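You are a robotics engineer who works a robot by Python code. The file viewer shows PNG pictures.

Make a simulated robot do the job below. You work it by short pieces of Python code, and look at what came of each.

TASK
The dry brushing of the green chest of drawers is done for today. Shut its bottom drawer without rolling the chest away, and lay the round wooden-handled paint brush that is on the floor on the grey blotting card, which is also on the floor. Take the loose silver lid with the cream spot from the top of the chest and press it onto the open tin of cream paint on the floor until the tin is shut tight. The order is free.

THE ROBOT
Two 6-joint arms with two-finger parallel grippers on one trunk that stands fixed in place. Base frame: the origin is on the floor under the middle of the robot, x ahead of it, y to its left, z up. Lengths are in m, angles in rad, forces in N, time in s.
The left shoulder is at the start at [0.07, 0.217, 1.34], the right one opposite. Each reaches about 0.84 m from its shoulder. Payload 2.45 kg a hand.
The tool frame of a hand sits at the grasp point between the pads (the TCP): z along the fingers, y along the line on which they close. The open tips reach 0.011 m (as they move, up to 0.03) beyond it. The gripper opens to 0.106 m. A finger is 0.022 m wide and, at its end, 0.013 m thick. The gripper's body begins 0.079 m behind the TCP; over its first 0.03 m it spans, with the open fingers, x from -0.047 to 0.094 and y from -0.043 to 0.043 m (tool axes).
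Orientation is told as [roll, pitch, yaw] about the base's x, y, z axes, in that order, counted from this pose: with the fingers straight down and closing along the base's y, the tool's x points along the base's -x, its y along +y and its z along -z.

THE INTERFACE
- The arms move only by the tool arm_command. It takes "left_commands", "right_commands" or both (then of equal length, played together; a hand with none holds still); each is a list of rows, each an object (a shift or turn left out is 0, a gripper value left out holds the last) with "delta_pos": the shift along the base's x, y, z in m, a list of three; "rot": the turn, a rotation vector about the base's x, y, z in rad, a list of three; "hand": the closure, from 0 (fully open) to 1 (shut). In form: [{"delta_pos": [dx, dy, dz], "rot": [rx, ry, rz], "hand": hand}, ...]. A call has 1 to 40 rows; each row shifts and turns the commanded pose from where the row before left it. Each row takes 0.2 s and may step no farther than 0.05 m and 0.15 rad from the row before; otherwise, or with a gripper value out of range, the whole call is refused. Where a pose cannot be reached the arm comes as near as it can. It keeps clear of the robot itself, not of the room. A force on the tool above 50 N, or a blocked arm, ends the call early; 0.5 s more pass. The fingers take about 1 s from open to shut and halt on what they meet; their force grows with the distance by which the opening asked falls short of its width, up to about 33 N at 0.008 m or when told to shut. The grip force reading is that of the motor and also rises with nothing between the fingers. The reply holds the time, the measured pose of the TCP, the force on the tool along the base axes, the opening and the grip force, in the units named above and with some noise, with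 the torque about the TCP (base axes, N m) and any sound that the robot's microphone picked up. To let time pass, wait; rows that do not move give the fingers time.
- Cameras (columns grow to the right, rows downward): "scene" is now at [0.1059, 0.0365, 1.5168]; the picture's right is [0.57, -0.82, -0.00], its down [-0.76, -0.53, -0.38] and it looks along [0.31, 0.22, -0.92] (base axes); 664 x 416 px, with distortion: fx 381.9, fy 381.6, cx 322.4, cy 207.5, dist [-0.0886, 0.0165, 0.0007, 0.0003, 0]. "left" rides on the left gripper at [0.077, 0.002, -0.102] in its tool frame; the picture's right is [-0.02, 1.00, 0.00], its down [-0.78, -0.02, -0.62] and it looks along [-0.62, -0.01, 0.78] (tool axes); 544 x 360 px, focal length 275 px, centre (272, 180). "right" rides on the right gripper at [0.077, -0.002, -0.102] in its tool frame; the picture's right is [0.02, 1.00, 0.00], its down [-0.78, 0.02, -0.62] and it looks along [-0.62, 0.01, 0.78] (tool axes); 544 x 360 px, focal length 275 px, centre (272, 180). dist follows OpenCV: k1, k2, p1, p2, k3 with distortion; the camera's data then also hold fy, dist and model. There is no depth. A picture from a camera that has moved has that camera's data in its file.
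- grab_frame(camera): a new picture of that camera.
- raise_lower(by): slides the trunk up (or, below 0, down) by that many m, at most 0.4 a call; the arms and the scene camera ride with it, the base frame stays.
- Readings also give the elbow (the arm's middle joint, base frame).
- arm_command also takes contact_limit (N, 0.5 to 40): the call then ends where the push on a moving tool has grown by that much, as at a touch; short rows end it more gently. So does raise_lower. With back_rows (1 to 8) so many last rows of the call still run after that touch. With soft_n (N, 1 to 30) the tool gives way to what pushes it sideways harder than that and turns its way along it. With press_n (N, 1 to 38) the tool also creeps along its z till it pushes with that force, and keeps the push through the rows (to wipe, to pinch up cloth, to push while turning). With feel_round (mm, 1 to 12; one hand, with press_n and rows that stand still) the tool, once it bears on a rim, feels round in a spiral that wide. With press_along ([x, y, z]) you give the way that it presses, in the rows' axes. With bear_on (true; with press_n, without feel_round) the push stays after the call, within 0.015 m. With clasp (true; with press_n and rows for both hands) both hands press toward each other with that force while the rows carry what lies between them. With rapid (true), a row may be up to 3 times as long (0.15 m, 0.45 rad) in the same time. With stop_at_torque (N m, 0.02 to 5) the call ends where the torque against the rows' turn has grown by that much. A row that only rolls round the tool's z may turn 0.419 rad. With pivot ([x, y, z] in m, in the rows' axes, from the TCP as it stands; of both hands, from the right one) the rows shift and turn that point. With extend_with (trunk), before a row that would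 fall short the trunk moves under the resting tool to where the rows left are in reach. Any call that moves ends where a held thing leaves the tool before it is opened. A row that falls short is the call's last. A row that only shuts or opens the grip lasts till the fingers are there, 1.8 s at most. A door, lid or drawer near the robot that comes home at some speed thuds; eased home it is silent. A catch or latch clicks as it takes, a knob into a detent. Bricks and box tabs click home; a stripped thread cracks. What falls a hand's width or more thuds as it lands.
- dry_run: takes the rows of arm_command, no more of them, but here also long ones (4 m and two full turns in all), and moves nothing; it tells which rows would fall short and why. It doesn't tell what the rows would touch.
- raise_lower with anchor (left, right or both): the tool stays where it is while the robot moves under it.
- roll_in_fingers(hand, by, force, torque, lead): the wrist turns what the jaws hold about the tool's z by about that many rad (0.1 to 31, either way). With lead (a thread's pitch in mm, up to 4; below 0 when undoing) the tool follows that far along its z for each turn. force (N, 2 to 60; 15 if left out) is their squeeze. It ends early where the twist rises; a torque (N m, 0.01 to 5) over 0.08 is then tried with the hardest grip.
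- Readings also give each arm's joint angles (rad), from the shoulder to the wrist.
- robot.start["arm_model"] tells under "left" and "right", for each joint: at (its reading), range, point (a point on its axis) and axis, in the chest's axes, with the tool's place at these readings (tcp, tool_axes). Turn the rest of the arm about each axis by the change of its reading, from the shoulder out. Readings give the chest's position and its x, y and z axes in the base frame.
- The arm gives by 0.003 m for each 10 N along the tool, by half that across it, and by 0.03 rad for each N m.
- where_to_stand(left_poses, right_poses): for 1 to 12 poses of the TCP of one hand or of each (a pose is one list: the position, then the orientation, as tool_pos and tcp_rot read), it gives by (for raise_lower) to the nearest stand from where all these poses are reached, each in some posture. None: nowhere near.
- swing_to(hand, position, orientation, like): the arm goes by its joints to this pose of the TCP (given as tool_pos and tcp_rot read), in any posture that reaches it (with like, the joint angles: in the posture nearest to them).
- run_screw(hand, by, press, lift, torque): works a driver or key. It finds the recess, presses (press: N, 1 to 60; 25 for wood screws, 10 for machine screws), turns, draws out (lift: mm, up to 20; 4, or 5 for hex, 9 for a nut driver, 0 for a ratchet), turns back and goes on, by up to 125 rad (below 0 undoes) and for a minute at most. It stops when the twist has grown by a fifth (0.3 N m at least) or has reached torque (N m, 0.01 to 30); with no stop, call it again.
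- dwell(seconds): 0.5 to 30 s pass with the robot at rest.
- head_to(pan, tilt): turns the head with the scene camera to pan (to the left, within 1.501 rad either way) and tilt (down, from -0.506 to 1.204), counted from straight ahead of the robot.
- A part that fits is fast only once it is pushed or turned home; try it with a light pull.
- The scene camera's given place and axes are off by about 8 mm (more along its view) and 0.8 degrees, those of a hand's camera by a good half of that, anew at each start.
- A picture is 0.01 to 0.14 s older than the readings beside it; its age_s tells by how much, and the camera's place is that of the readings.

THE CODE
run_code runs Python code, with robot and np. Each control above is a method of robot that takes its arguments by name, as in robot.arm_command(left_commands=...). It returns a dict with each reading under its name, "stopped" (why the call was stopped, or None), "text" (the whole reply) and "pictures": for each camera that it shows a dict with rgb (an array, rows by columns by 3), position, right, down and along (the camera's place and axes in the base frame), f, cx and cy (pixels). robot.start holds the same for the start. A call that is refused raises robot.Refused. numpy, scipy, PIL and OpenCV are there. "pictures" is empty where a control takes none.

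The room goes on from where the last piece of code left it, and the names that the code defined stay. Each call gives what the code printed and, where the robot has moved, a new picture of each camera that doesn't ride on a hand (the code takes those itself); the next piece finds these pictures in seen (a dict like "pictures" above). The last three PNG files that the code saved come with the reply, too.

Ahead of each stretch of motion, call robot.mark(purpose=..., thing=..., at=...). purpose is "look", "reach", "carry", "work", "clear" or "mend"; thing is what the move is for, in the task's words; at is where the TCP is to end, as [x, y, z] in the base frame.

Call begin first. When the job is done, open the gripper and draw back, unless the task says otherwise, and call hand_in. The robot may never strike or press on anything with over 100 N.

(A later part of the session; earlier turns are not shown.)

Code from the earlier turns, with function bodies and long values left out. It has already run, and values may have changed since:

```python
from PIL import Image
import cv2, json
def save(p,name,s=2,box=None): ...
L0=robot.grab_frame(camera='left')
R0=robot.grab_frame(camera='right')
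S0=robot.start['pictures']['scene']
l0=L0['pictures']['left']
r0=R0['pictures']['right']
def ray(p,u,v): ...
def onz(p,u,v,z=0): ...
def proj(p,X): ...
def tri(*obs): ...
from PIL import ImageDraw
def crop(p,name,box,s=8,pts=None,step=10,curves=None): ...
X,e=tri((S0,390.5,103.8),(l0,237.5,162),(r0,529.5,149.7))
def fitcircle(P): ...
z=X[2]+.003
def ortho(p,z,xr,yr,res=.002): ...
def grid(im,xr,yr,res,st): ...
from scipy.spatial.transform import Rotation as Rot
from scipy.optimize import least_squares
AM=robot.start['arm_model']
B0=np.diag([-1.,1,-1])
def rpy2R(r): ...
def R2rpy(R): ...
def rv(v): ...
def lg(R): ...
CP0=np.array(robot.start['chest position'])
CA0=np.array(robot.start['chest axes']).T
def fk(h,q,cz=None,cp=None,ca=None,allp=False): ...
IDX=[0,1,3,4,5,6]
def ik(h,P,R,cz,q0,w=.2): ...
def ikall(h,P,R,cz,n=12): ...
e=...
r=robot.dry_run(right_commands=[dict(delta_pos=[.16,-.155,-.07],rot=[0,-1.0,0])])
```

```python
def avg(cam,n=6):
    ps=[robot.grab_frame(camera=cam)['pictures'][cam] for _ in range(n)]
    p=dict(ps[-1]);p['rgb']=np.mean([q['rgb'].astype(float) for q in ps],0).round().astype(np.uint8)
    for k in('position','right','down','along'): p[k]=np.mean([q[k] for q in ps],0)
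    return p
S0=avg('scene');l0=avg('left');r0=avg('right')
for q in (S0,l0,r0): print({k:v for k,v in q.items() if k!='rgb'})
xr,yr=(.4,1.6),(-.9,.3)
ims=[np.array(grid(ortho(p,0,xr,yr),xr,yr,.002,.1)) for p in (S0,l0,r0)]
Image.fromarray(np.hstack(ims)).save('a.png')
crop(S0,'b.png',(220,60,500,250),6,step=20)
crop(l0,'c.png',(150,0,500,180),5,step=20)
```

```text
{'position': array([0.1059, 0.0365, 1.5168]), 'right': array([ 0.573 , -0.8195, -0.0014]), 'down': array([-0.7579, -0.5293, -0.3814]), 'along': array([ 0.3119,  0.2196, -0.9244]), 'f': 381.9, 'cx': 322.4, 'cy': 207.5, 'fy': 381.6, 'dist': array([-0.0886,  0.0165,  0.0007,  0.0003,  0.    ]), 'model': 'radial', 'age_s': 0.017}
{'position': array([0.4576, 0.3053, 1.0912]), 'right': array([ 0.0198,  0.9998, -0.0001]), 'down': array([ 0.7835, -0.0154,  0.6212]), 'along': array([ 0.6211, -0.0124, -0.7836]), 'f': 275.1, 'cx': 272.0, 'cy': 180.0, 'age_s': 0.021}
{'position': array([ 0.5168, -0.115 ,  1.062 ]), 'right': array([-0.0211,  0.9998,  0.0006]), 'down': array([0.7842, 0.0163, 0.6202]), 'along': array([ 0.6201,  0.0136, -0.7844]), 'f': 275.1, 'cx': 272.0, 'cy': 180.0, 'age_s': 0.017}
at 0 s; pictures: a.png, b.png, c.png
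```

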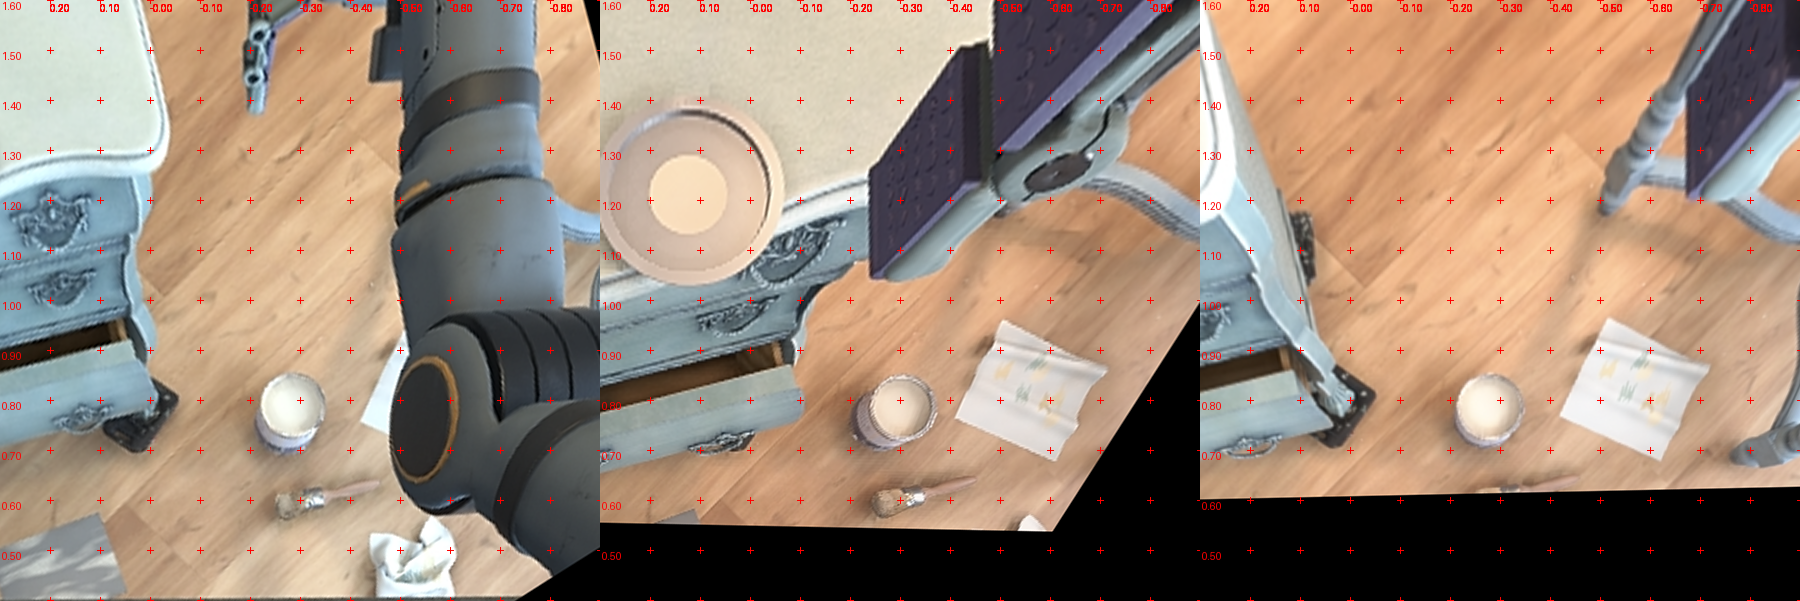

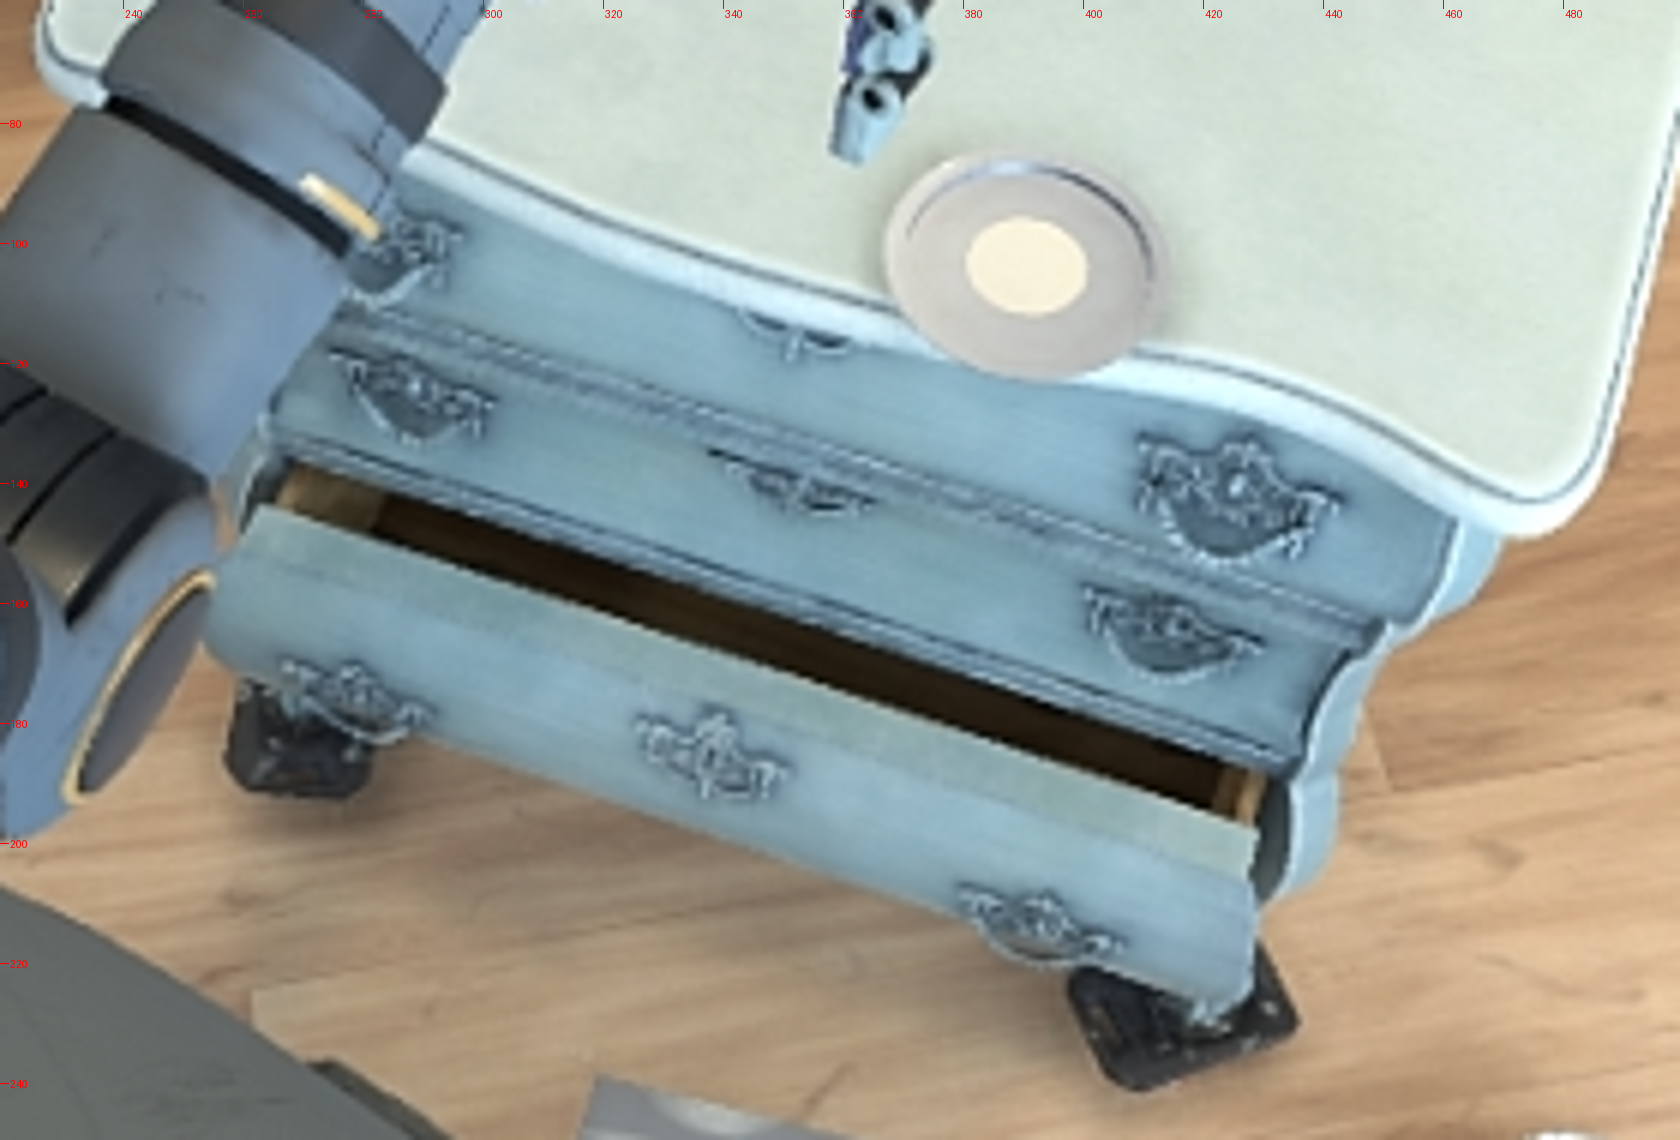

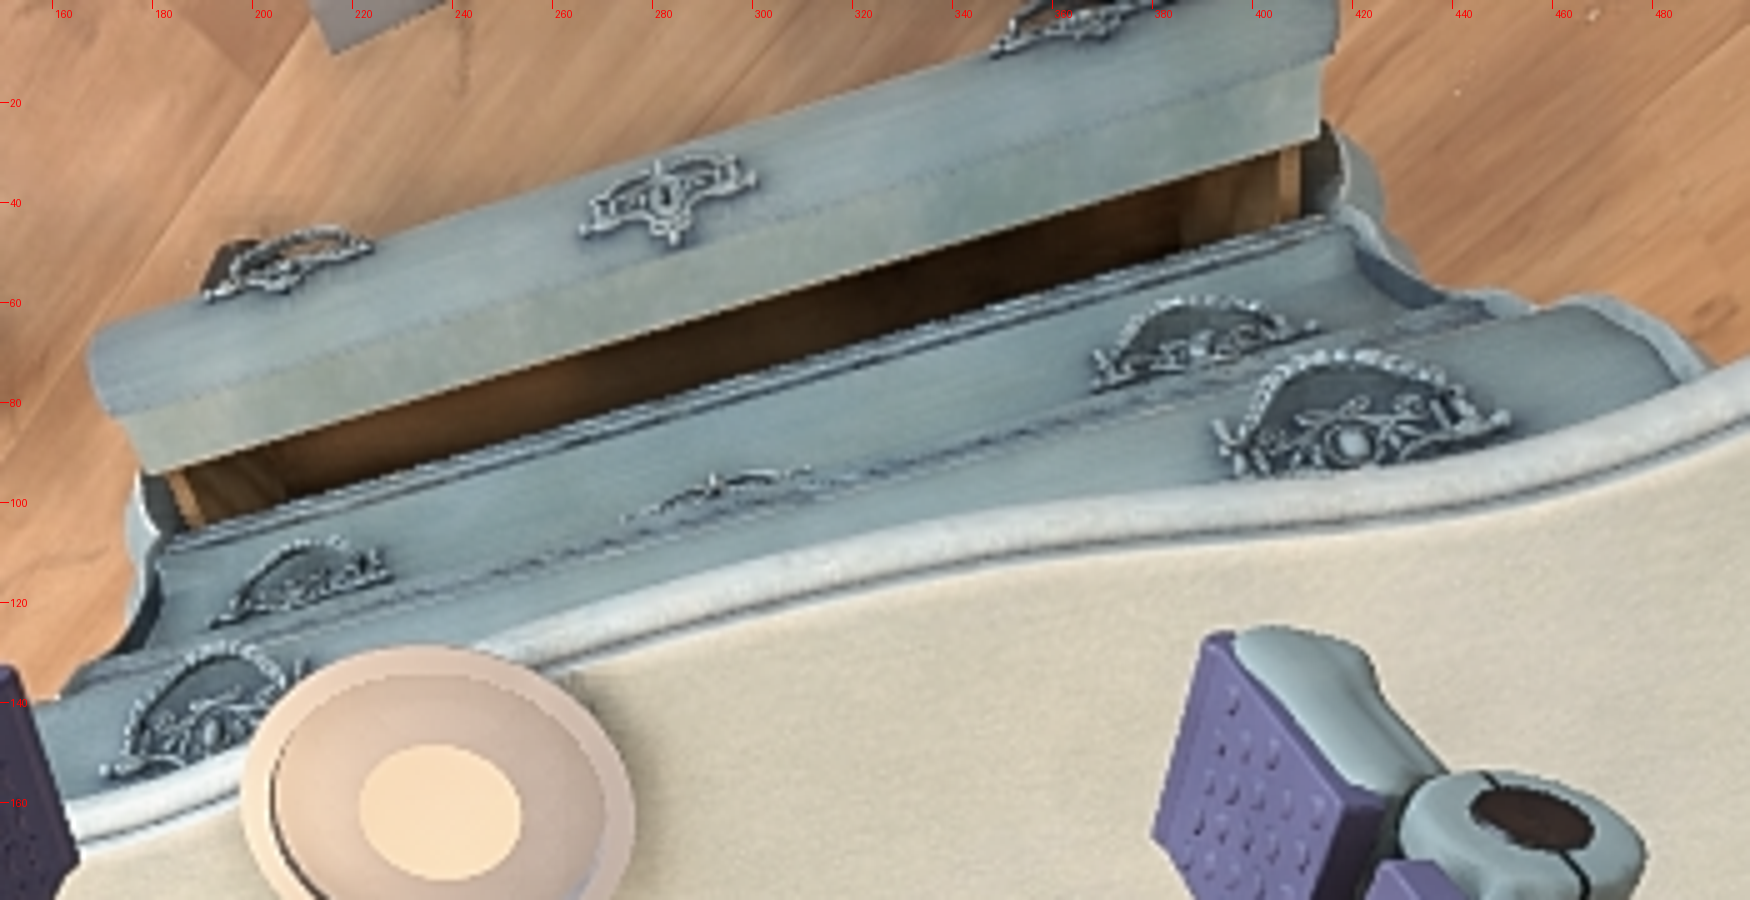

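```python
def two(p,name,b1,b2,s=8,pts=None,curves=None):
    crop(p,'/tmp/t1.png',b1,s,pts=pts,curves=curves);crop(p,'/tmp/t2.png',b2,s,pts=pts,curves=curves)
    Image.fromarray(np.hstack([np.array(Image.open('/tmp/t1.png')),np.array(Image.open('/tmp/t2.png'))])).save(name)
two(L0['pictures']['left'],'a.png',(55,120,175,285),(372,120,492,285),7)
two(R0['pictures']['right'],'b.png',(48,142,168,307),(358,142,478,307),7)
crop(r0,'c.png',(280,0,544,170),6,step=20)
```

```text
at 0 s; pictures: t2.png, b.png, c.png
```

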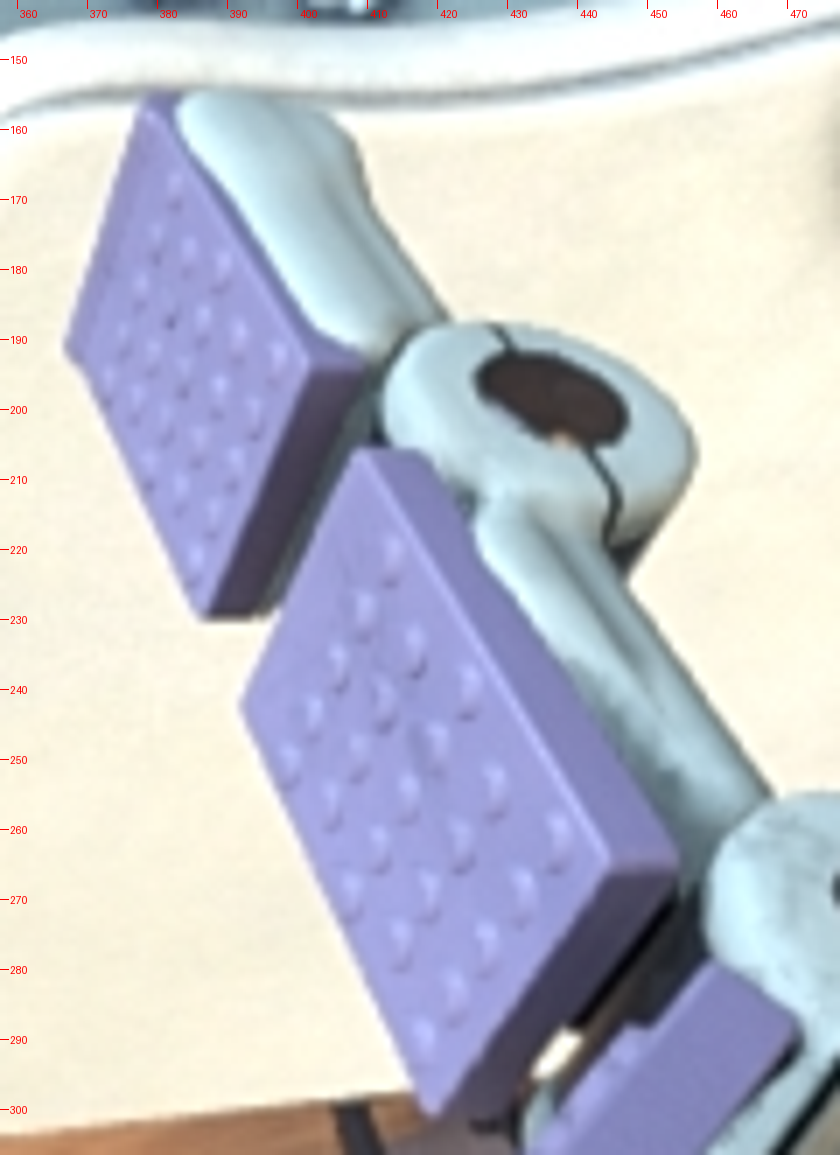

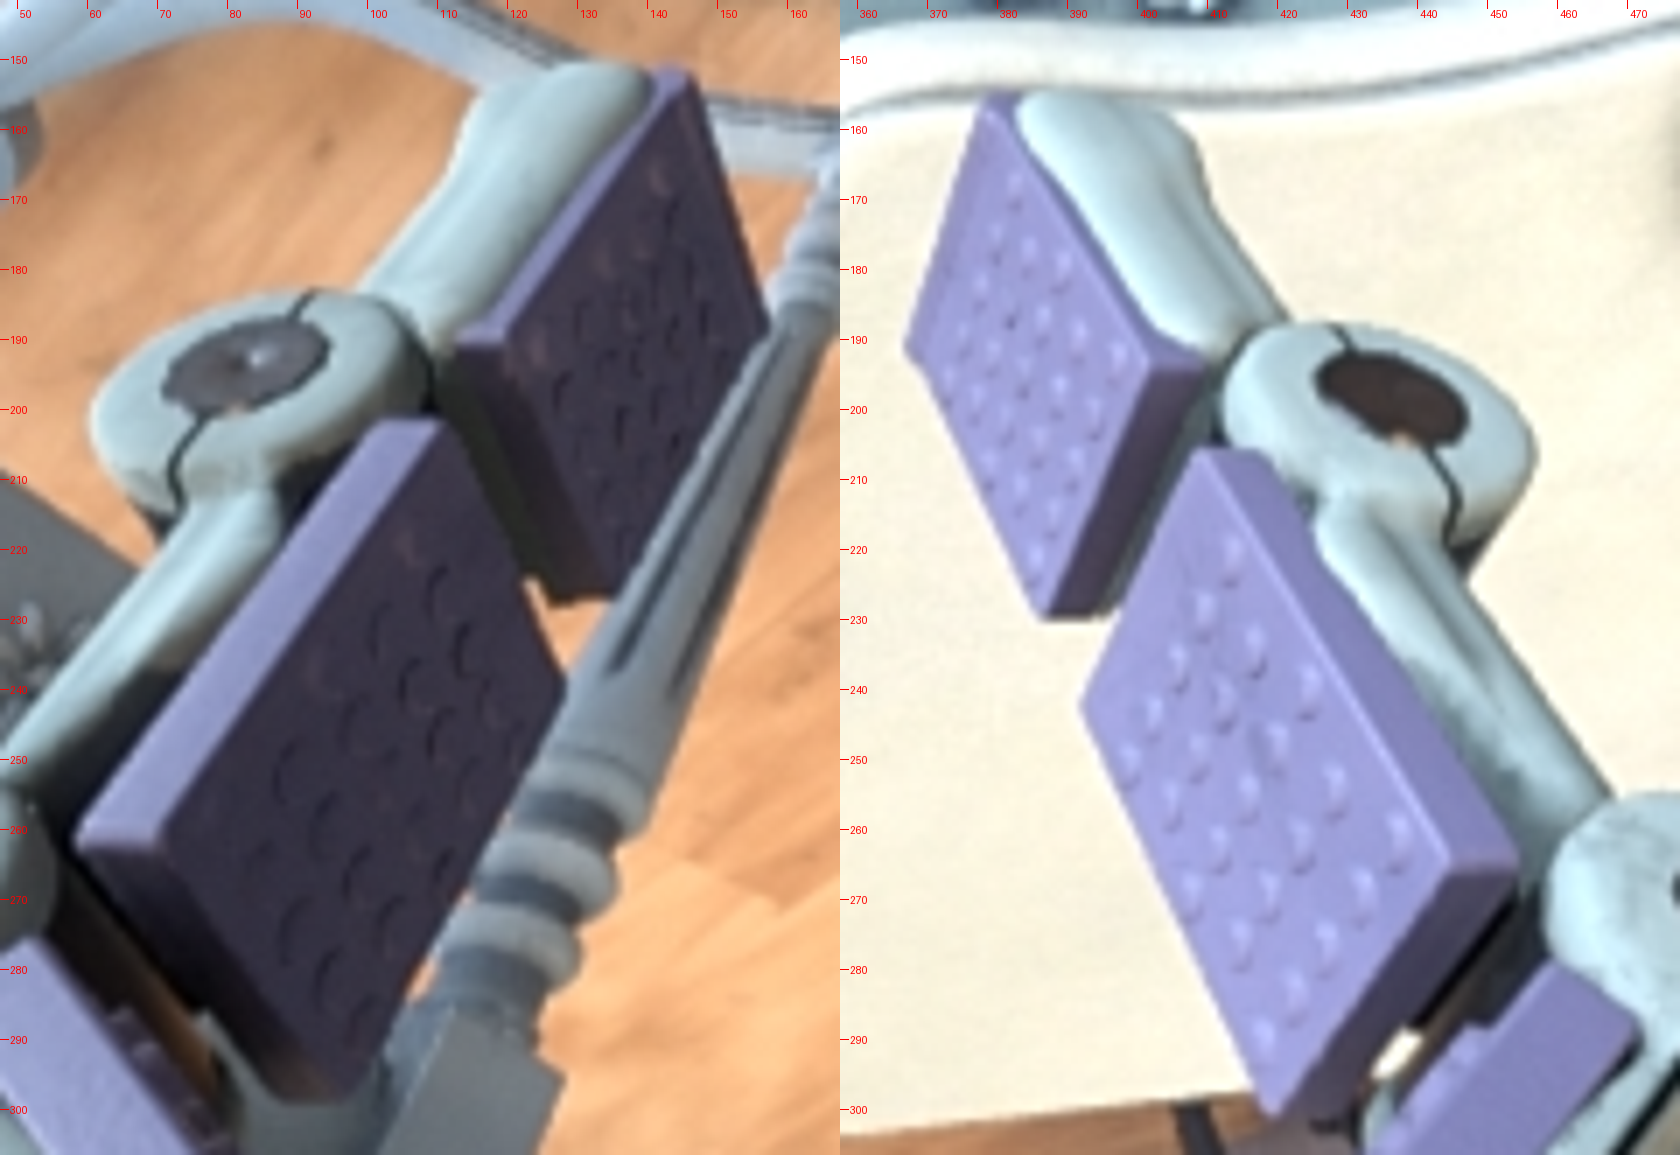

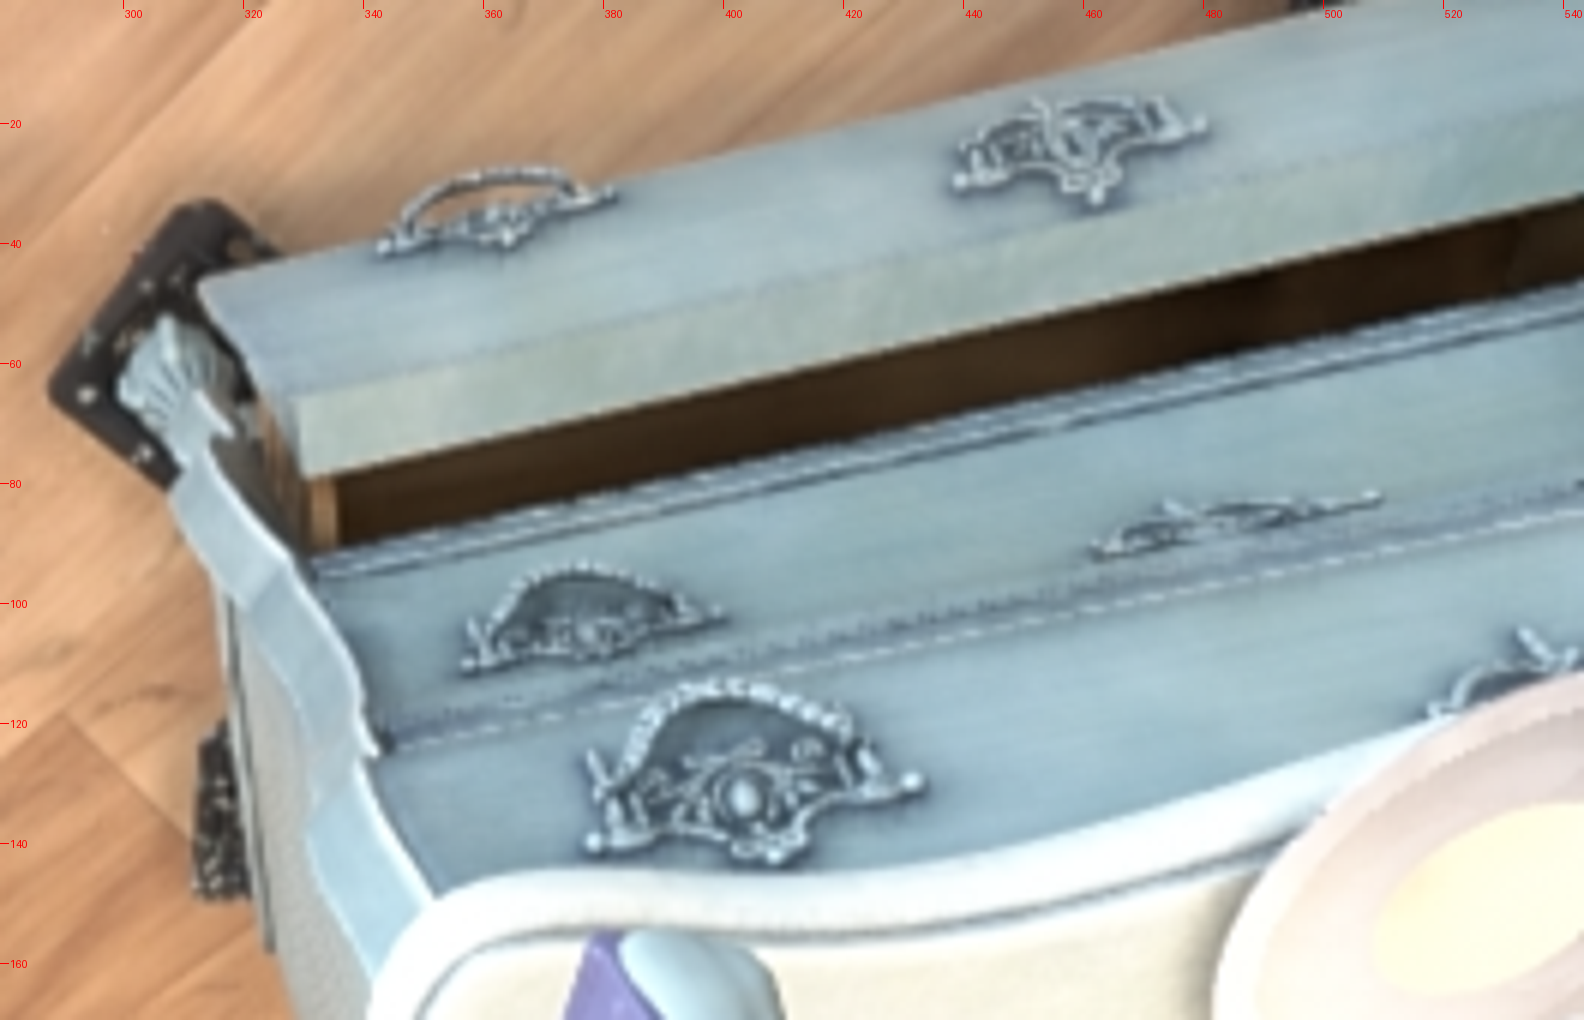

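```python
import io
def cropim(p,box,s=8,**k):
    crop(p,'/tmp/t.bmp',box,s,**k);return np.array(Image.open('/tmp/t.bmp'))
def two(p,name,b1,b2,s=8,**k):
    Image.fromarray(np.hstack([cropim(p,b1,s,**k),cropim(p,b2,s,**k)])).save(name)
two(L0['pictures']['left'],'a.png',(55,120,175,285),(372,120,492,285),7)
def floormask(p):
    im=cv2.GaussianBlur(p['rgb'],(3,3),0).astype(float)
    m=(im[...,0]>im[...,2]*1.18)&(im[...,0]>im[...,1]*1.1)&(im[...,0]>95)
    return m
def fmatch(p,q,xr=(.3,2.0),yr=(-1.2,1.4),res=.003,w=16,sr=12,thr=.75,z=0):
    out=[];I=[];M=[]
    for c in(p,q):
        g=cv2.cvtColor(ortho(c,z,xr,yr,res),cv2.COLOR_RGB2GRAY).astype(np.float32)
        I.append(cv2.GaussianBlur(g,(0,0),1.0)-cv2.GaussianBlur(g,(0,0),4))
        cc=dict(c);cc['rgb']=floormask(c).astype(np.uint8)*255
        M.append(cv2.erode((ortho(cc,z,xr,yr,res)>200).astype(np.uint8),np.ones((7,7))))
    H,W=I[0].shape
    for i in range(w+sr,H-w-sr,w):
        for j in range(w+sr,W-w-sr,w):
            if M[0][i-w:i+w+1,j-w:j+w+1].mean()<.99 or M[1][i-w:i+w+1,j-w:j+w+1].mean()<.99: continue
            c=cv2.matchTemplate(I[1][i-w-sr:i+w+sr+1,j-w-sr:j+w+sr+1],I[0][i-w:i+w+1,j-w:j+w+1],cv2.TM_CCOEFF_NORMED)
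            a,b=np.unravel_index(c.argmax(),c.shape)
            if c.max()<thr or min(a,b)<1 or max(a,b)>2*sr-1: continue
            g=np.array([c[a+1,b]-c[a-1,b],c[a,b+1]-c[a,b-1]])/2
            hxy=(c[a+1,b+1]+c[a-1,b-1]-c[a+1,b-1]-c[a-1,b+1])/4
            Hh=np.array([[c[a+1,b]+c[a-1,b]-2*c[a,b],hxy],[hxy,c[a,b+1]+c[a,b-1]-2*c[a,b]]])
            if np.linalg.eigvalsh(-Hh)[0]<.04: continue
            d=-np.linalg.solve(Hh,g)
            if np.abs(d).max()>1: continue
            X1=np.array([xr[1]-i*res,yr[1]-j*res,z]);X2=X1-np.r_[(np.array([a,b])+d-sr)*res,0]
            out.append((proj(p,X1)[0],proj(q,X2)[0],X1,X2))
    return out
FM={}
for k,(a,b) in dict(Sl=(S0,l0),Sr=(S0,r0),lr=(l0,r0)).items():
    FM[k]=fmatch(a,b);print(k,len(FM[k]))
    for m in FM[k][::max(1,len(FM[k])//10)]: print('  ',m[2],m[3]-m[2])
```

```text
Sl 13
   [ 0.956 -0.22   0.   ] [0.0089 0.0097 0.    ]
   [ 0.956 -0.268  0.   ] [0.009  0.0097 0.    ]
   [ 0.956 -0.316  0.   ] [0.0088 0.0099 0.    ]
   [ 0.956 -0.364  0.   ] [0.0071 0.0116 0.    ]
   [ 0.908 -0.172  0.   ] [0.0095 0.0081 0.    ]
   [ 0.908 -0.364  0.   ] [0.0087 0.0103 0.    ]
   [ 0.668 -0.076  0.   ] [0.0085 0.0092 0.    ]
   [ 0.668 -0.124  0.   ] [0.0085 0.0094 0.    ]
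   [0.62 0.02 0.  ] [0.0083 0.009  0.    ]
   [ 0.62  -0.028  0.   ] [0.0084 0.0092 0.    ]
   [ 0.62  -0.076  0.   ] [0.0084 0.0095 0.    ]
   [ 0.62  -0.124  0.   ] [0.0086 0.0092 0.    ]
   [ 0.62  -0.172  0.   ] [0.0082 0.0094 0.    ]
Sr 43
   [ 1.916 -0.268  0.   ] [ 0.0261 -0.0092  0.    ]
   [ 1.676 -0.124  0.   ] [ 0.0243 -0.0065  0.    ]
   [ 1.292 -0.172  0.   ] [ 0.0185 -0.0034  0.    ]
   [ 1.244 -0.22   0.   ] [ 0.0174 -0.0035  0.    ]
   [ 1.148 -0.316  0.   ] [ 0.0155 -0.0024  0.    ]
   [ 1.052 -0.124  0.   ] [ 0.0164 -0.0004  0.    ]
   [ 1.052 -0.364  0.   ] [ 0.013  -0.0005  0.    ]
   [ 1.004 -0.22   0.   ] [ 0.0151 -0.001   0.    ]
   [ 1.004 -0.412  0.   ] [ 0.013  -0.0009  0.    ]
   [ 0.956 -0.22   0.   ] [ 0.0151 -0.0008  0.    ]
   [ 0.908 -0.124  0.   ] [ 0.0156 -0.0001  0.    ]
lr 18
   [ 1.1   -0.604  0.   ] [ 0.0022 -0.0123  0.    ]
   [ 1.1   -0.652  0.   ] [ 0.0009 -0.0118  0.    ]
   [ 1.1 -0.7  0. ] [ 0.001  -0.0119  0.    ]
   [ 1.052 -0.508  0.   ] [ 0.0036 -0.012   0.    ]
   [ 1.052 -0.556  0.   ] [ 0.0035 -0.0125  0.    ]
   [ 1.052 -0.604  0.   ] [ 0.0027 -0.0124  0.    ]
   [ 1.052 -0.652  0.   ] [ 0.0021 -0.0124  0.    ]
   [ 1.052 -0.7    0.   ] [ 0.0018 -0.0124  0.    ]
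   [ 1.004 -0.604  0.   ] [ 0.003  -0.0125  0.    ]
   [ 1.004 -0.652  0.   ] [ 0.0026 -0.0125  0.    ]
   [ 0.956 -0.22   0.   ] [ 0.0062 -0.0107  0.    ]
   [ 0.956 -0.268  0.   ] [ 0.0059 -0.011   0.    ]
   [ 0.956 -0.316  0.   ] [ 0.0058 -0.0113  0.    ]
   [ 0.956 -0.364  0.   ] [ 0.0052 -0.0113  0.    ]
   [ 0.908 -0.172  0.   ] [ 0.0064 -0.0104  0.    ]
   [ 0.908 -0.22   0.   ] [ 0.0059 -0.0102  0.    ]
   [ 0.908 -0.316  0.   ] [ 0.0059 -0.0111  0.    ]
   [ 0.908 -0.364  0.   ] [ 0.0054 -0.0112  0.    ]
at 0 s; pictures: a.png
```

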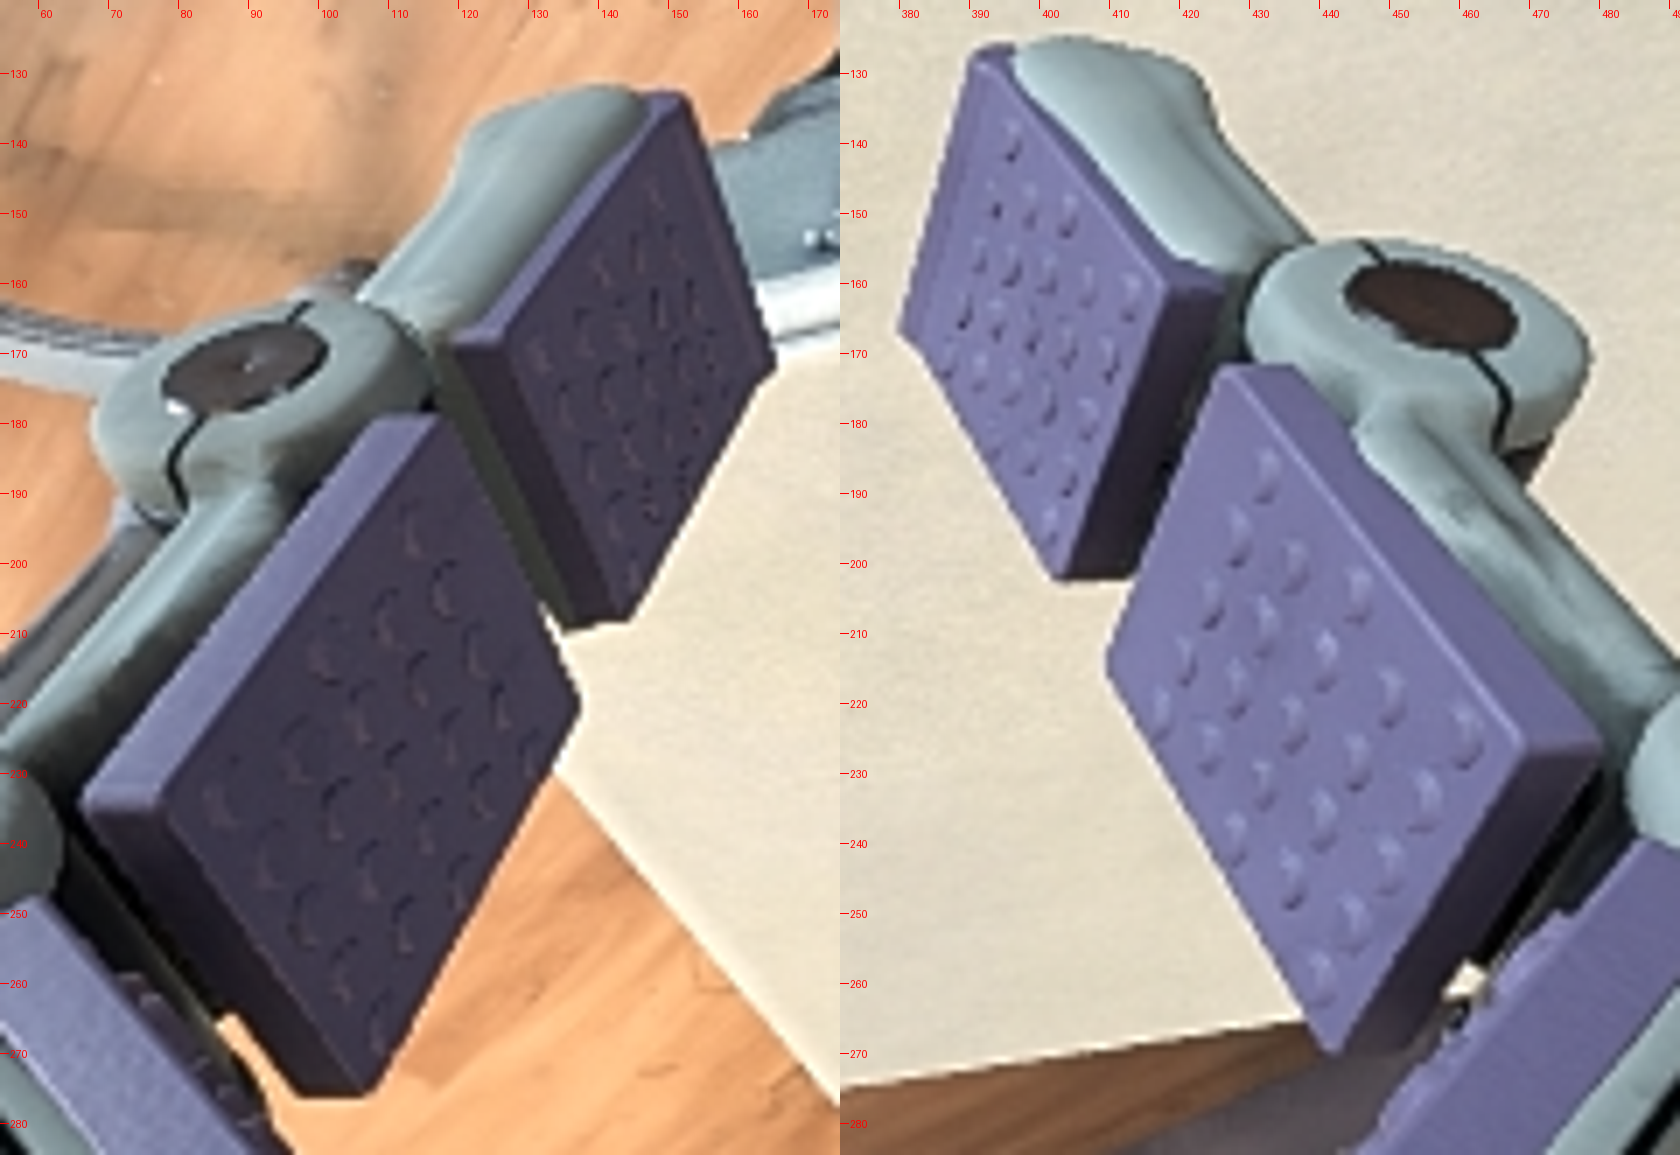

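```python
def camR(p):
    R=np.array([p['right'],p['down'],p['along']]).T;U,_,V=np.linalg.svd(R);return U@V
COR={k:np.zeros(6) for k in('scene','left','right')}
def cor(p,c=None):
    if c is None: c=COR[p['cam']]
    R=camR(p);q=dict(p);q['position']=np.array(p['position'])+R@c[:3];R2=R@rv(c[3:])
    q['right'],q['down'],q['along']=R2.T;return q
S0['cam']='scene';l0['cam']='left';r0['cam']='right'
MOUNT={}
for h,p in(('left',l0),('right',r0)):
    Rt=rpy2R(robot.start[h+'_tcp_rot']);Pt=np.array(robot.start[h+'_tool_pos'])
    m={k:p[k] for k in('f','cx','cy','cam')};m['position']=Rt.T@(p['position']-Pt)
    m['right'],m['down'],m['along']=(Rt.T@camR(p)).T;MOUNT[h]=m;print(m)
PAD={('left',-1):dict(A=(152.3,133),B=(165.3,171.7),C=(126,168.8),D=(144.3,208.2),E=(117.5,178.7),F=(137.7,220.8),G=(77,235.3),H=(107.3,276.3),K=(89.5,172.2)),
('left',1):dict(A=(390.3,127),B=(379.6,166.5),C=(418,160.5),D=(402.3,202.5),E=(425.8,171.7),F=(409,215),G=(469,227.3),H=(441.3,270.3),K=(456,163.2)),
('right',-1):dict(A=(145.5,151.7),B=(157.7,188.7),C=(119.2,190.5),E=(110.5,201.8),G=(70.2,262.3),K=(82.6,193.7)),
('right',1):dict(A=(378,155),B=(366.5,191.3),C=(401.8,193.2),D=(386.2,230),E=(408.5,205.6),F=(391.6,242.5),G=(444.7,265.5),H=(418.5,301),K=(436.3,198.7))}
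def padpt(g,k,s):
    i='ABCDEFGHK'.index(k);v=g[3*(i//2):3*(i//2)+3];return np.array([v[0]*(1 if i%2==0 else -1),s*v[1],v[2]])
g0=np.array([.011,.053,.011,.011,.053,-.011,.011,.053,-.015,.011,.053,-.04,.012,.062,-.012])
PTS={'spot':[(S0,390.5,103.8),(l0,237.5,162.3)],
'corner':[(S0,511.5,34.7),(l0,193.3,301.3),(r0,350.7,304.3)],
'dr':[(S0,428.8,197.7),(l0,179,94.7),(r0,329.8,79.3)],
'drf':[(S0,427,205.5),(l0,174.6,83),(r0,329.2,65.7)],
'dl':[(S0,262.5,143.3),(l0,413.3,26.3)],
'h1':[(S0,426,140.3),(l0,191.7,145.7),(r0,403.6,132.2)],
'k3':[(S0,339,178),(l0,284.3,47.3),(r0,462.3,31.7)],
'k3r':[(S0,350.8,186.8),(l0,266.6,45.5),(r0,439.5,29.5)],
'k3l':[(S0,326.2,179.3),(l0,299.8,35.4),(r0,479.3,20)],
'h3r':[(S0,406,216.5),(l0,191.3,58.3),(r0,343.5,40.3)],
'h1r':[(l0,171,153.4),(r0,378.6,139.7)],
'h2r':[(l0,192.8,124),(r0,357.4,110)]}
FL=[(S0,l0,FM['Sl']),(S0,r0,FM['Sr']),(l0,r0,FM['lr'])]
def rays(p,uv):
    uv=np.array(uv,float).reshape(-1,2);fy=p.get('fy',p['f'])
    if p.get('dist') is not None:
        K=np.array([[p['f'],0,p['cx']],[0,fy,p['cy']],[0,0,1]]);xy=cv2.undistortPoints(uv[:,None],K,np.array(p['dist'],float))[:,0]
    else: xy=(uv-[p['cx'],p['cy']])/[p['f'],fy]
    return np.c_[xy,np.ones(len(xy))]@np.array([p['right'],p['down'],p['along']])
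def onzs(p,uv,z=0):
    d=rays(p,uv);o=np.array(p['position']);return o+d*((z-o[2])/d[:,2])[:,None]
def BA():
    global G
    def f(x):
        C=dict(scene=x[:6],left=x[6:12],right=x[12:18]);g=x[18:];r=[]
        r+=list(x[:6]/[.006,.006,.01,.009,.009,.009])+list(x[6:18]/([.004]*3+[.005]*3+[.004]*3+[.005]*3))
        r+=[(g[4]-.053)/.0005,(g[7]-.053)/.001,(g[2]-.0105)/.001,(g[3]-.011)/.001]
        for (h,s),d in PAD.items():
            m=cor(MOUNT[h],C[h]);r+=list(((proj(m,np.array([padpt(g,k,s) for k in d]))-np.array(list(d.values())))/.8).ravel())
        for o in PTS.values():
            oo=[(cor(p,C[p['cam']]),u,v) for p,u,v in o];X,_=tri(*oo)
            for p,u,v in oo: r+=list((proj(p,X)[0]-[u,v])/.5)
        for a,b,M in FL:
            if not len(M): continue
            X=onzs(cor(a,C[a['cam']]),[m[0] for m in M]);r+=list(((proj(cor(b,C[b['cam']]),X)-np.array([m[1] for m in M]))/.4).ravel())
        return np.array(r)
    s=least_squares(f,np.r_[COR['scene'],COR['left'],COR['right'],g0],x_scale=.005,loss='soft_l1',f_scale=2)
    x=s.x;COR.update(scene=x[:6],left=x[6:12],right=x[12:18]);G=x[18:]
    print('rms',np.sqrt(np.mean(s.fun**2)),COR,G.reshape(-1,3));print('sd',np.sqrt(np.diag(np.linalg.inv(s.jac.T@s.jac)))[:18].reshape(3,6))
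BA()
def ctri(*o): return tri(*[(cor(p),u,v) for p,u,v in o])
for k,o in PTS.items(): print(k,ctri(*o))
print('tin',ctri((S0,482.7,263.7),(l0,115.7,73),(r0,224.5,55.7)))
print('brush tip',ctri((S0,503.5,319),(l0,60,33.3),(r0,167,9.2)))
print('ferrule',ctri((S0,471,307),(l0,91,21.5)))
print('paper corner',ctri((S0,508,288.3),(l0,87.5,68.8),(r0,185.6,50)))
```

```text
{'f': 275.1, 'cx': 272.0, 'cy': 180.0, 'cam': 'left', 'position': array([ 0.0763, -0.    , -0.1009]), 'right': array([-0.0198,  0.9998,  0.0001]), 'down': array([-0.7822, -0.0154, -0.6228]), 'along': array([-0.6227, -0.0124,  0.7824])}
{'f': 275.1, 'cx': 272.0, 'cy': 180.0, 'cam': 'right', 'position': array([ 0.0777, -0.0047, -0.1014]), 'right': array([ 0.0222,  0.9998, -0.0015]), 'down': array([-0.7824,  0.0164, -0.6226]), 'along': array([-0.6224,  0.015 ,  0.7825])}
rms 0.5042185923718124 {'scene': array([ 0.0015,  0.0028,  0.0095,  0.0136, -0.0021,  0.0055]), 'left': array([ 0.0019,  0.0047,  0.0061, -0.0001, -0.0019,  0.0079]), 'right': array([ 0.0063, -0.0046,  0.0038, -0.0003,  0.0059,  0.0023])} [[ 0.0108  0.0524  0.0094]
 [ 0.0104  0.0535 -0.0166]
 [ 0.0106  0.0536 -0.0233]
 [ 0.0103  0.0542 -0.0483]
 [ 0.012   0.0643 -0.0208]]
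sd [[0.0022 0.0026 0.0026 0.0027 0.0023 0.0015]
 [0.0002 0.0008 0.0014 0.0025 0.0017 0.001 ]
 [0.0003 0.0008 0.0014 0.0028 0.0022 0.001 ]]
spot (array([0.7071, 0.2481, 0.7368]), [0.0006, 0.0006])
corner (array([1.1311, 0.0902, 0.7344]), [0.0024, 0.001, 0.0022])
dr (array([0.743 , 0.0484, 0.353 ]), [0.0023, 0.0012, 0.0014])
drf (array([0.7123, 0.0418, 0.3515]), [0.0014, 0.0009, 0.0008])
dl (array([0.5937, 0.6402, 0.3543]), [0.0003, 0.0003])
h1 (array([0.7515, 0.1383, 0.6113]), [0.0011, 0.0007, 0.0008])
k3 (array([0.6308, 0.3361, 0.3542]), [0.0021, 0.0008, 0.0016])
k3r (array([0.6304, 0.2902, 0.3392]), [0.0028, 0.0019, 0.0019])
k3l (array([0.6088, 0.3744, 0.3379]), [0.0018, 0.0004, 0.0014])
h3r (array([0.667 , 0.0821, 0.2895]), [0.0013, 0.0008, 0.0009])
h1r (array([0.765 , 0.095 , 0.6168]), [0.0004, 0.0004])
h2r (array([0.7805, 0.1   , 0.455 ]), [0.0005, 0.0005])
tin (array([ 0.761 , -0.2544,  0.0842]), [0.001, 0.0014, 0.0006])
brush tip (array([ 0.6416, -0.4376,  0.0118]), [0.0014, 0.0006, 0.0015])
ferrule (array([ 0.6062, -0.3043,  0.0277]), [0.0001, 0.0001])
paper corner (array([ 0.767, -0.404, -0.002]), [0.0005, 0.0007, 0.0003])
at 0 s; pictures: none, as the robot has not moved
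```

```python
xr,yr=(.6,.8),(.1,.36)
ims=[np.array(grid(ortho(cor(p),.734,xr,yr,.0004),xr,yr,.0004,.02)) for p in (S0,l0,r0)]
Image.fromarray(np.hstack(ims)).save('a.png')
def circ(c,r,n=72,R=None):
    t=np.linspace(0,2*np.pi,n);P=np.c_[r*np.cos(t),r*np.sin(t),0*t]
    if R is not None: P=P@R.T
    return np.array(c)+P
def fitc(obs,x0):
    def f(x): return np.concatenate([(np.linalg.norm(onzs(cor(p),uv,x[2])[:,:2]-x[:2],axis=1)-x[3]) for p,uv in obs])
    s=least_squares(f,x0);return s.x,np.std(s.fun)
print('outer',fitc([(l0,[(197.3,158),(234,128.3),(276.6,163),(240,193.5),(205,137.5),(266,140.5)]),(S0,[(367,101),(392,123),(414.5,105),(388,84)]),(r0,[(481.5,166),(505,186.2),(490,143),(543,111.5),(524,118.3),(530,181.5)])],[.707,.248,.74,.06]))
print('inner',fitc([(l0,[(203.3,158),(235,134.3),(270.5,163),(239,189.5)]),(r0,[(489,165),(510,181),(543,117.7),(530,177),(510,133.5)]),(S0,[(388,86.3),(411.7,105),(370.5,99)])],[.707,.248,.74,.06]))
print('spot',fitc([(l0,[(221.3,161),(236.5,148.2),(253.7,163),(238.5,175.6)]),(r0,[(508.5,156.5),(519,165.5),(540,133.2),(520,140.5)]),(S0,[(380.4,103),(390,95.6),(400.8,104.3),(391,112.2)])],[.707,.248,.74,.03]))
print('tin',fitc([(l0,[(97.5,67),(122,90.7),(134,78),(111,55.5)]),(r0,[(205.6,53),(226.5,75.5),(243.5,58),(222,35.8)]),(S0,[(467.3,261),(480,248.2),(498.5,266),(485,279)])],[.76,-.25,.08,.06]))
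Image.fromarray(np.hstack([cropim(S0,(355,95,475,155),8),cropim(l0,(150,110,270,170),8)])).save('b.png')
```

```text
outer (array([0.7068, 0.2477, 0.7421, 0.0608]), np.float64(0.0012727030452137254))
inner (array([0.707 , 0.2479, 0.7429, 0.0513]), np.float64(0.00044139170085380686))
spot (array([0.7064, 0.248 , 0.7391, 0.0255]), np.float64(0.0010951950648036106))
tin (array([ 0.7634, -0.2546,  0.0837,  0.0616]), np.float64(0.0008272740791968779))
at 0 s; pictures: a.png, b.png
```

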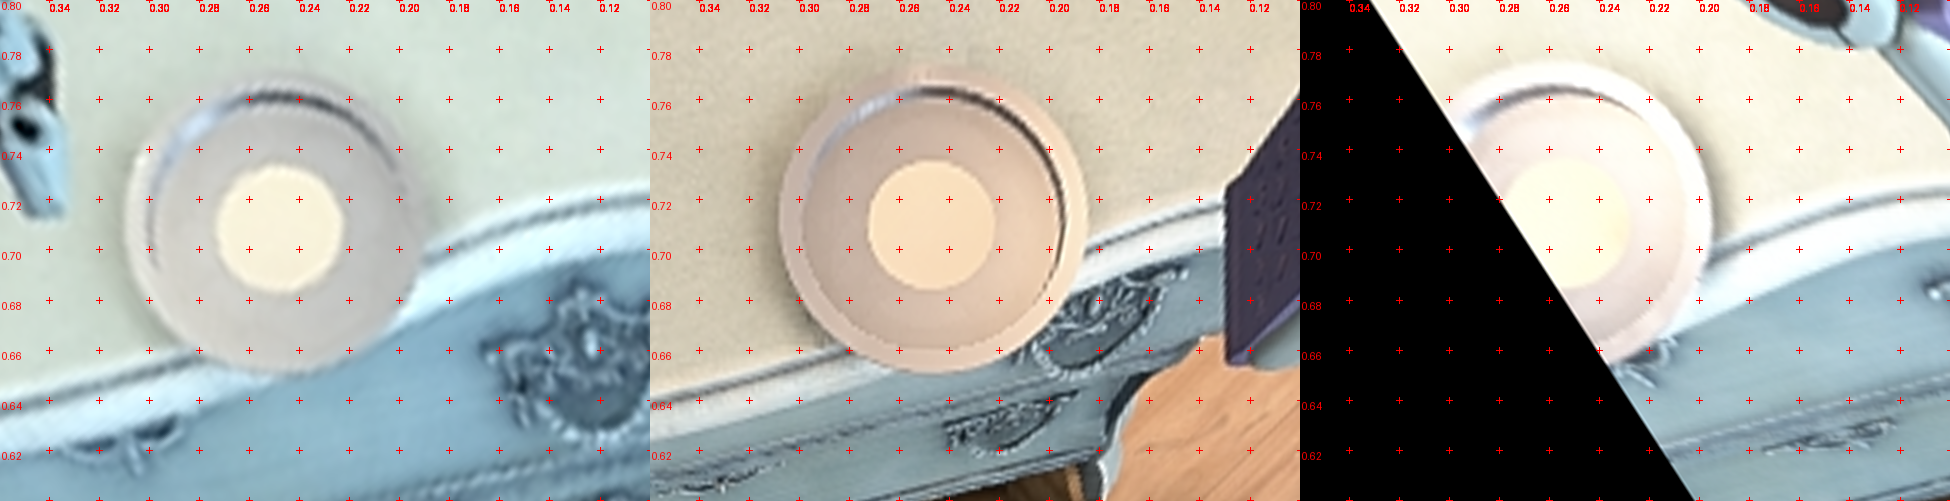

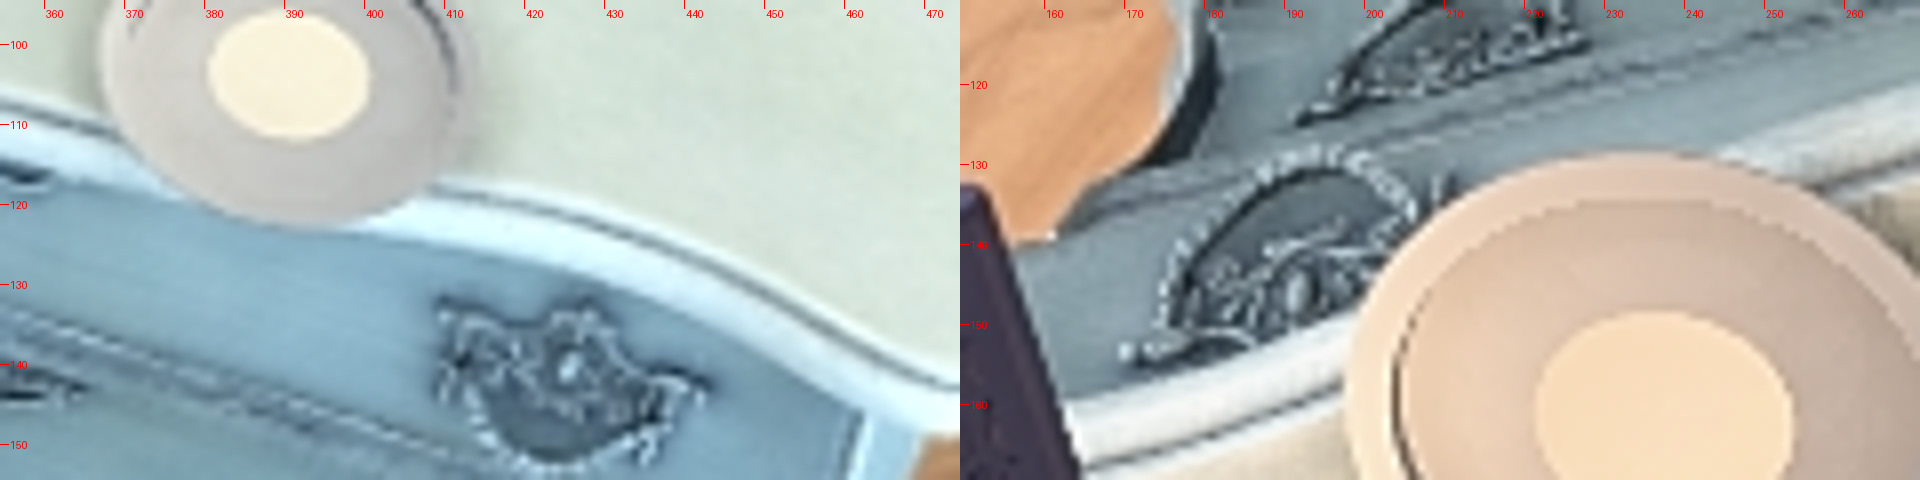

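```python
def Rside(yaw,pit=0,roll=0):
    # z along yaw (deg), pitched down by pit; roll 0: tool y up, camera to the left; roll 90: camera on top
    R=np.array([[0,1,0],[0,0,1],[1,0,0.]]).T
    return rv([0,0,np.radians(yaw)])@rv([0,np.radians(pit),0])@rv([np.radians(roll),0,0])@R
LID=np.array([.707,.248,.738]);na=np.radians(23);nn=np.array([np.cos(na),np.sin(na),0]);TIP=.028
for yaw in(50,55,60,65,70):
    R=Rside(yaw);corner=LID-.042*nn;P=corner+.0105*R[:,0]-TIP*R[:,2]
    print(yaw,P,robot.where_to_stand(right_poses=[list(P)+list(R2rpy(R))])['text'])
    for cz in(1.15,1.05,.95,.85):
        print('   ',cz,[q.round(2) for q in ikall('right',P,R,cz,8)])
TIN=np.array([.763,-.2546,.084])
for yaw in(0,10,20):
    R=Rside(yaw);a=np.radians(yaw-40);corner=TIN+[0,0,.004]-.064*np.array([np.cos(a),np.sin(a),0]);P=corner+.0105*R[:,0]-TIP*R[:,2]
    print(yaw,P,robot.where_to_stand(right_poses=[list(P)+list(R2rpy(R))])['text'],[q.round(2) for q in ikall('right',P,R,.53,8)])
```

```text
50 [0.6423 0.2169 0.738 ] by: None
    1.15 []
    1.05 []
    0.95 []
    0.85 []
55 [0.6437 0.2147 0.738 ] by: None
    1.15 []
    1.05 []
    0.95 []
    0.85 []
60 [0.6452 0.2126 0.738 ] by: None
    1.15 []
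    1.05 []
    0.95 []
    0.85 []
65 [0.647  0.2107 0.738 ] by: None
    1.15 []
    1.05 [array([ 0.83, -0.38,  0.  ,  0.3 ,  1.69, -0.82, -0.55]), array([ 0.95, -0.38,  0.  ,  0.08,  1.83, -0.83, -0.69])]
    0.95 []
    0.85 []
70 [0.6489 0.2089 0.738 ] by: None
    1.15 []
    1.05 []
    0.95 []
    0.85 []
0 [ 0.686 -0.203  0.088] by: None [array([ 0.33, -0.02,  0.  ,  0.78,  0.02,  0.46,  1.53])]
10 [ 0.6782 -0.2171  0.088 ] by: None [array([ 0.31,  0.07,  0.  ,  0.8 ,  2.73, -0.51, -1.14]), array([ 0.31,  0.07,  0.  ,  0.8 , -0.41,  0.51,  2.  ])]
20 [ 0.673  -0.2324  0.088 ] by: None [array([ 0.37,  0.16,  0.  ,  0.7 ,  2.47, -0.68, -0.86])]
at 0 s; pictures: scene
```

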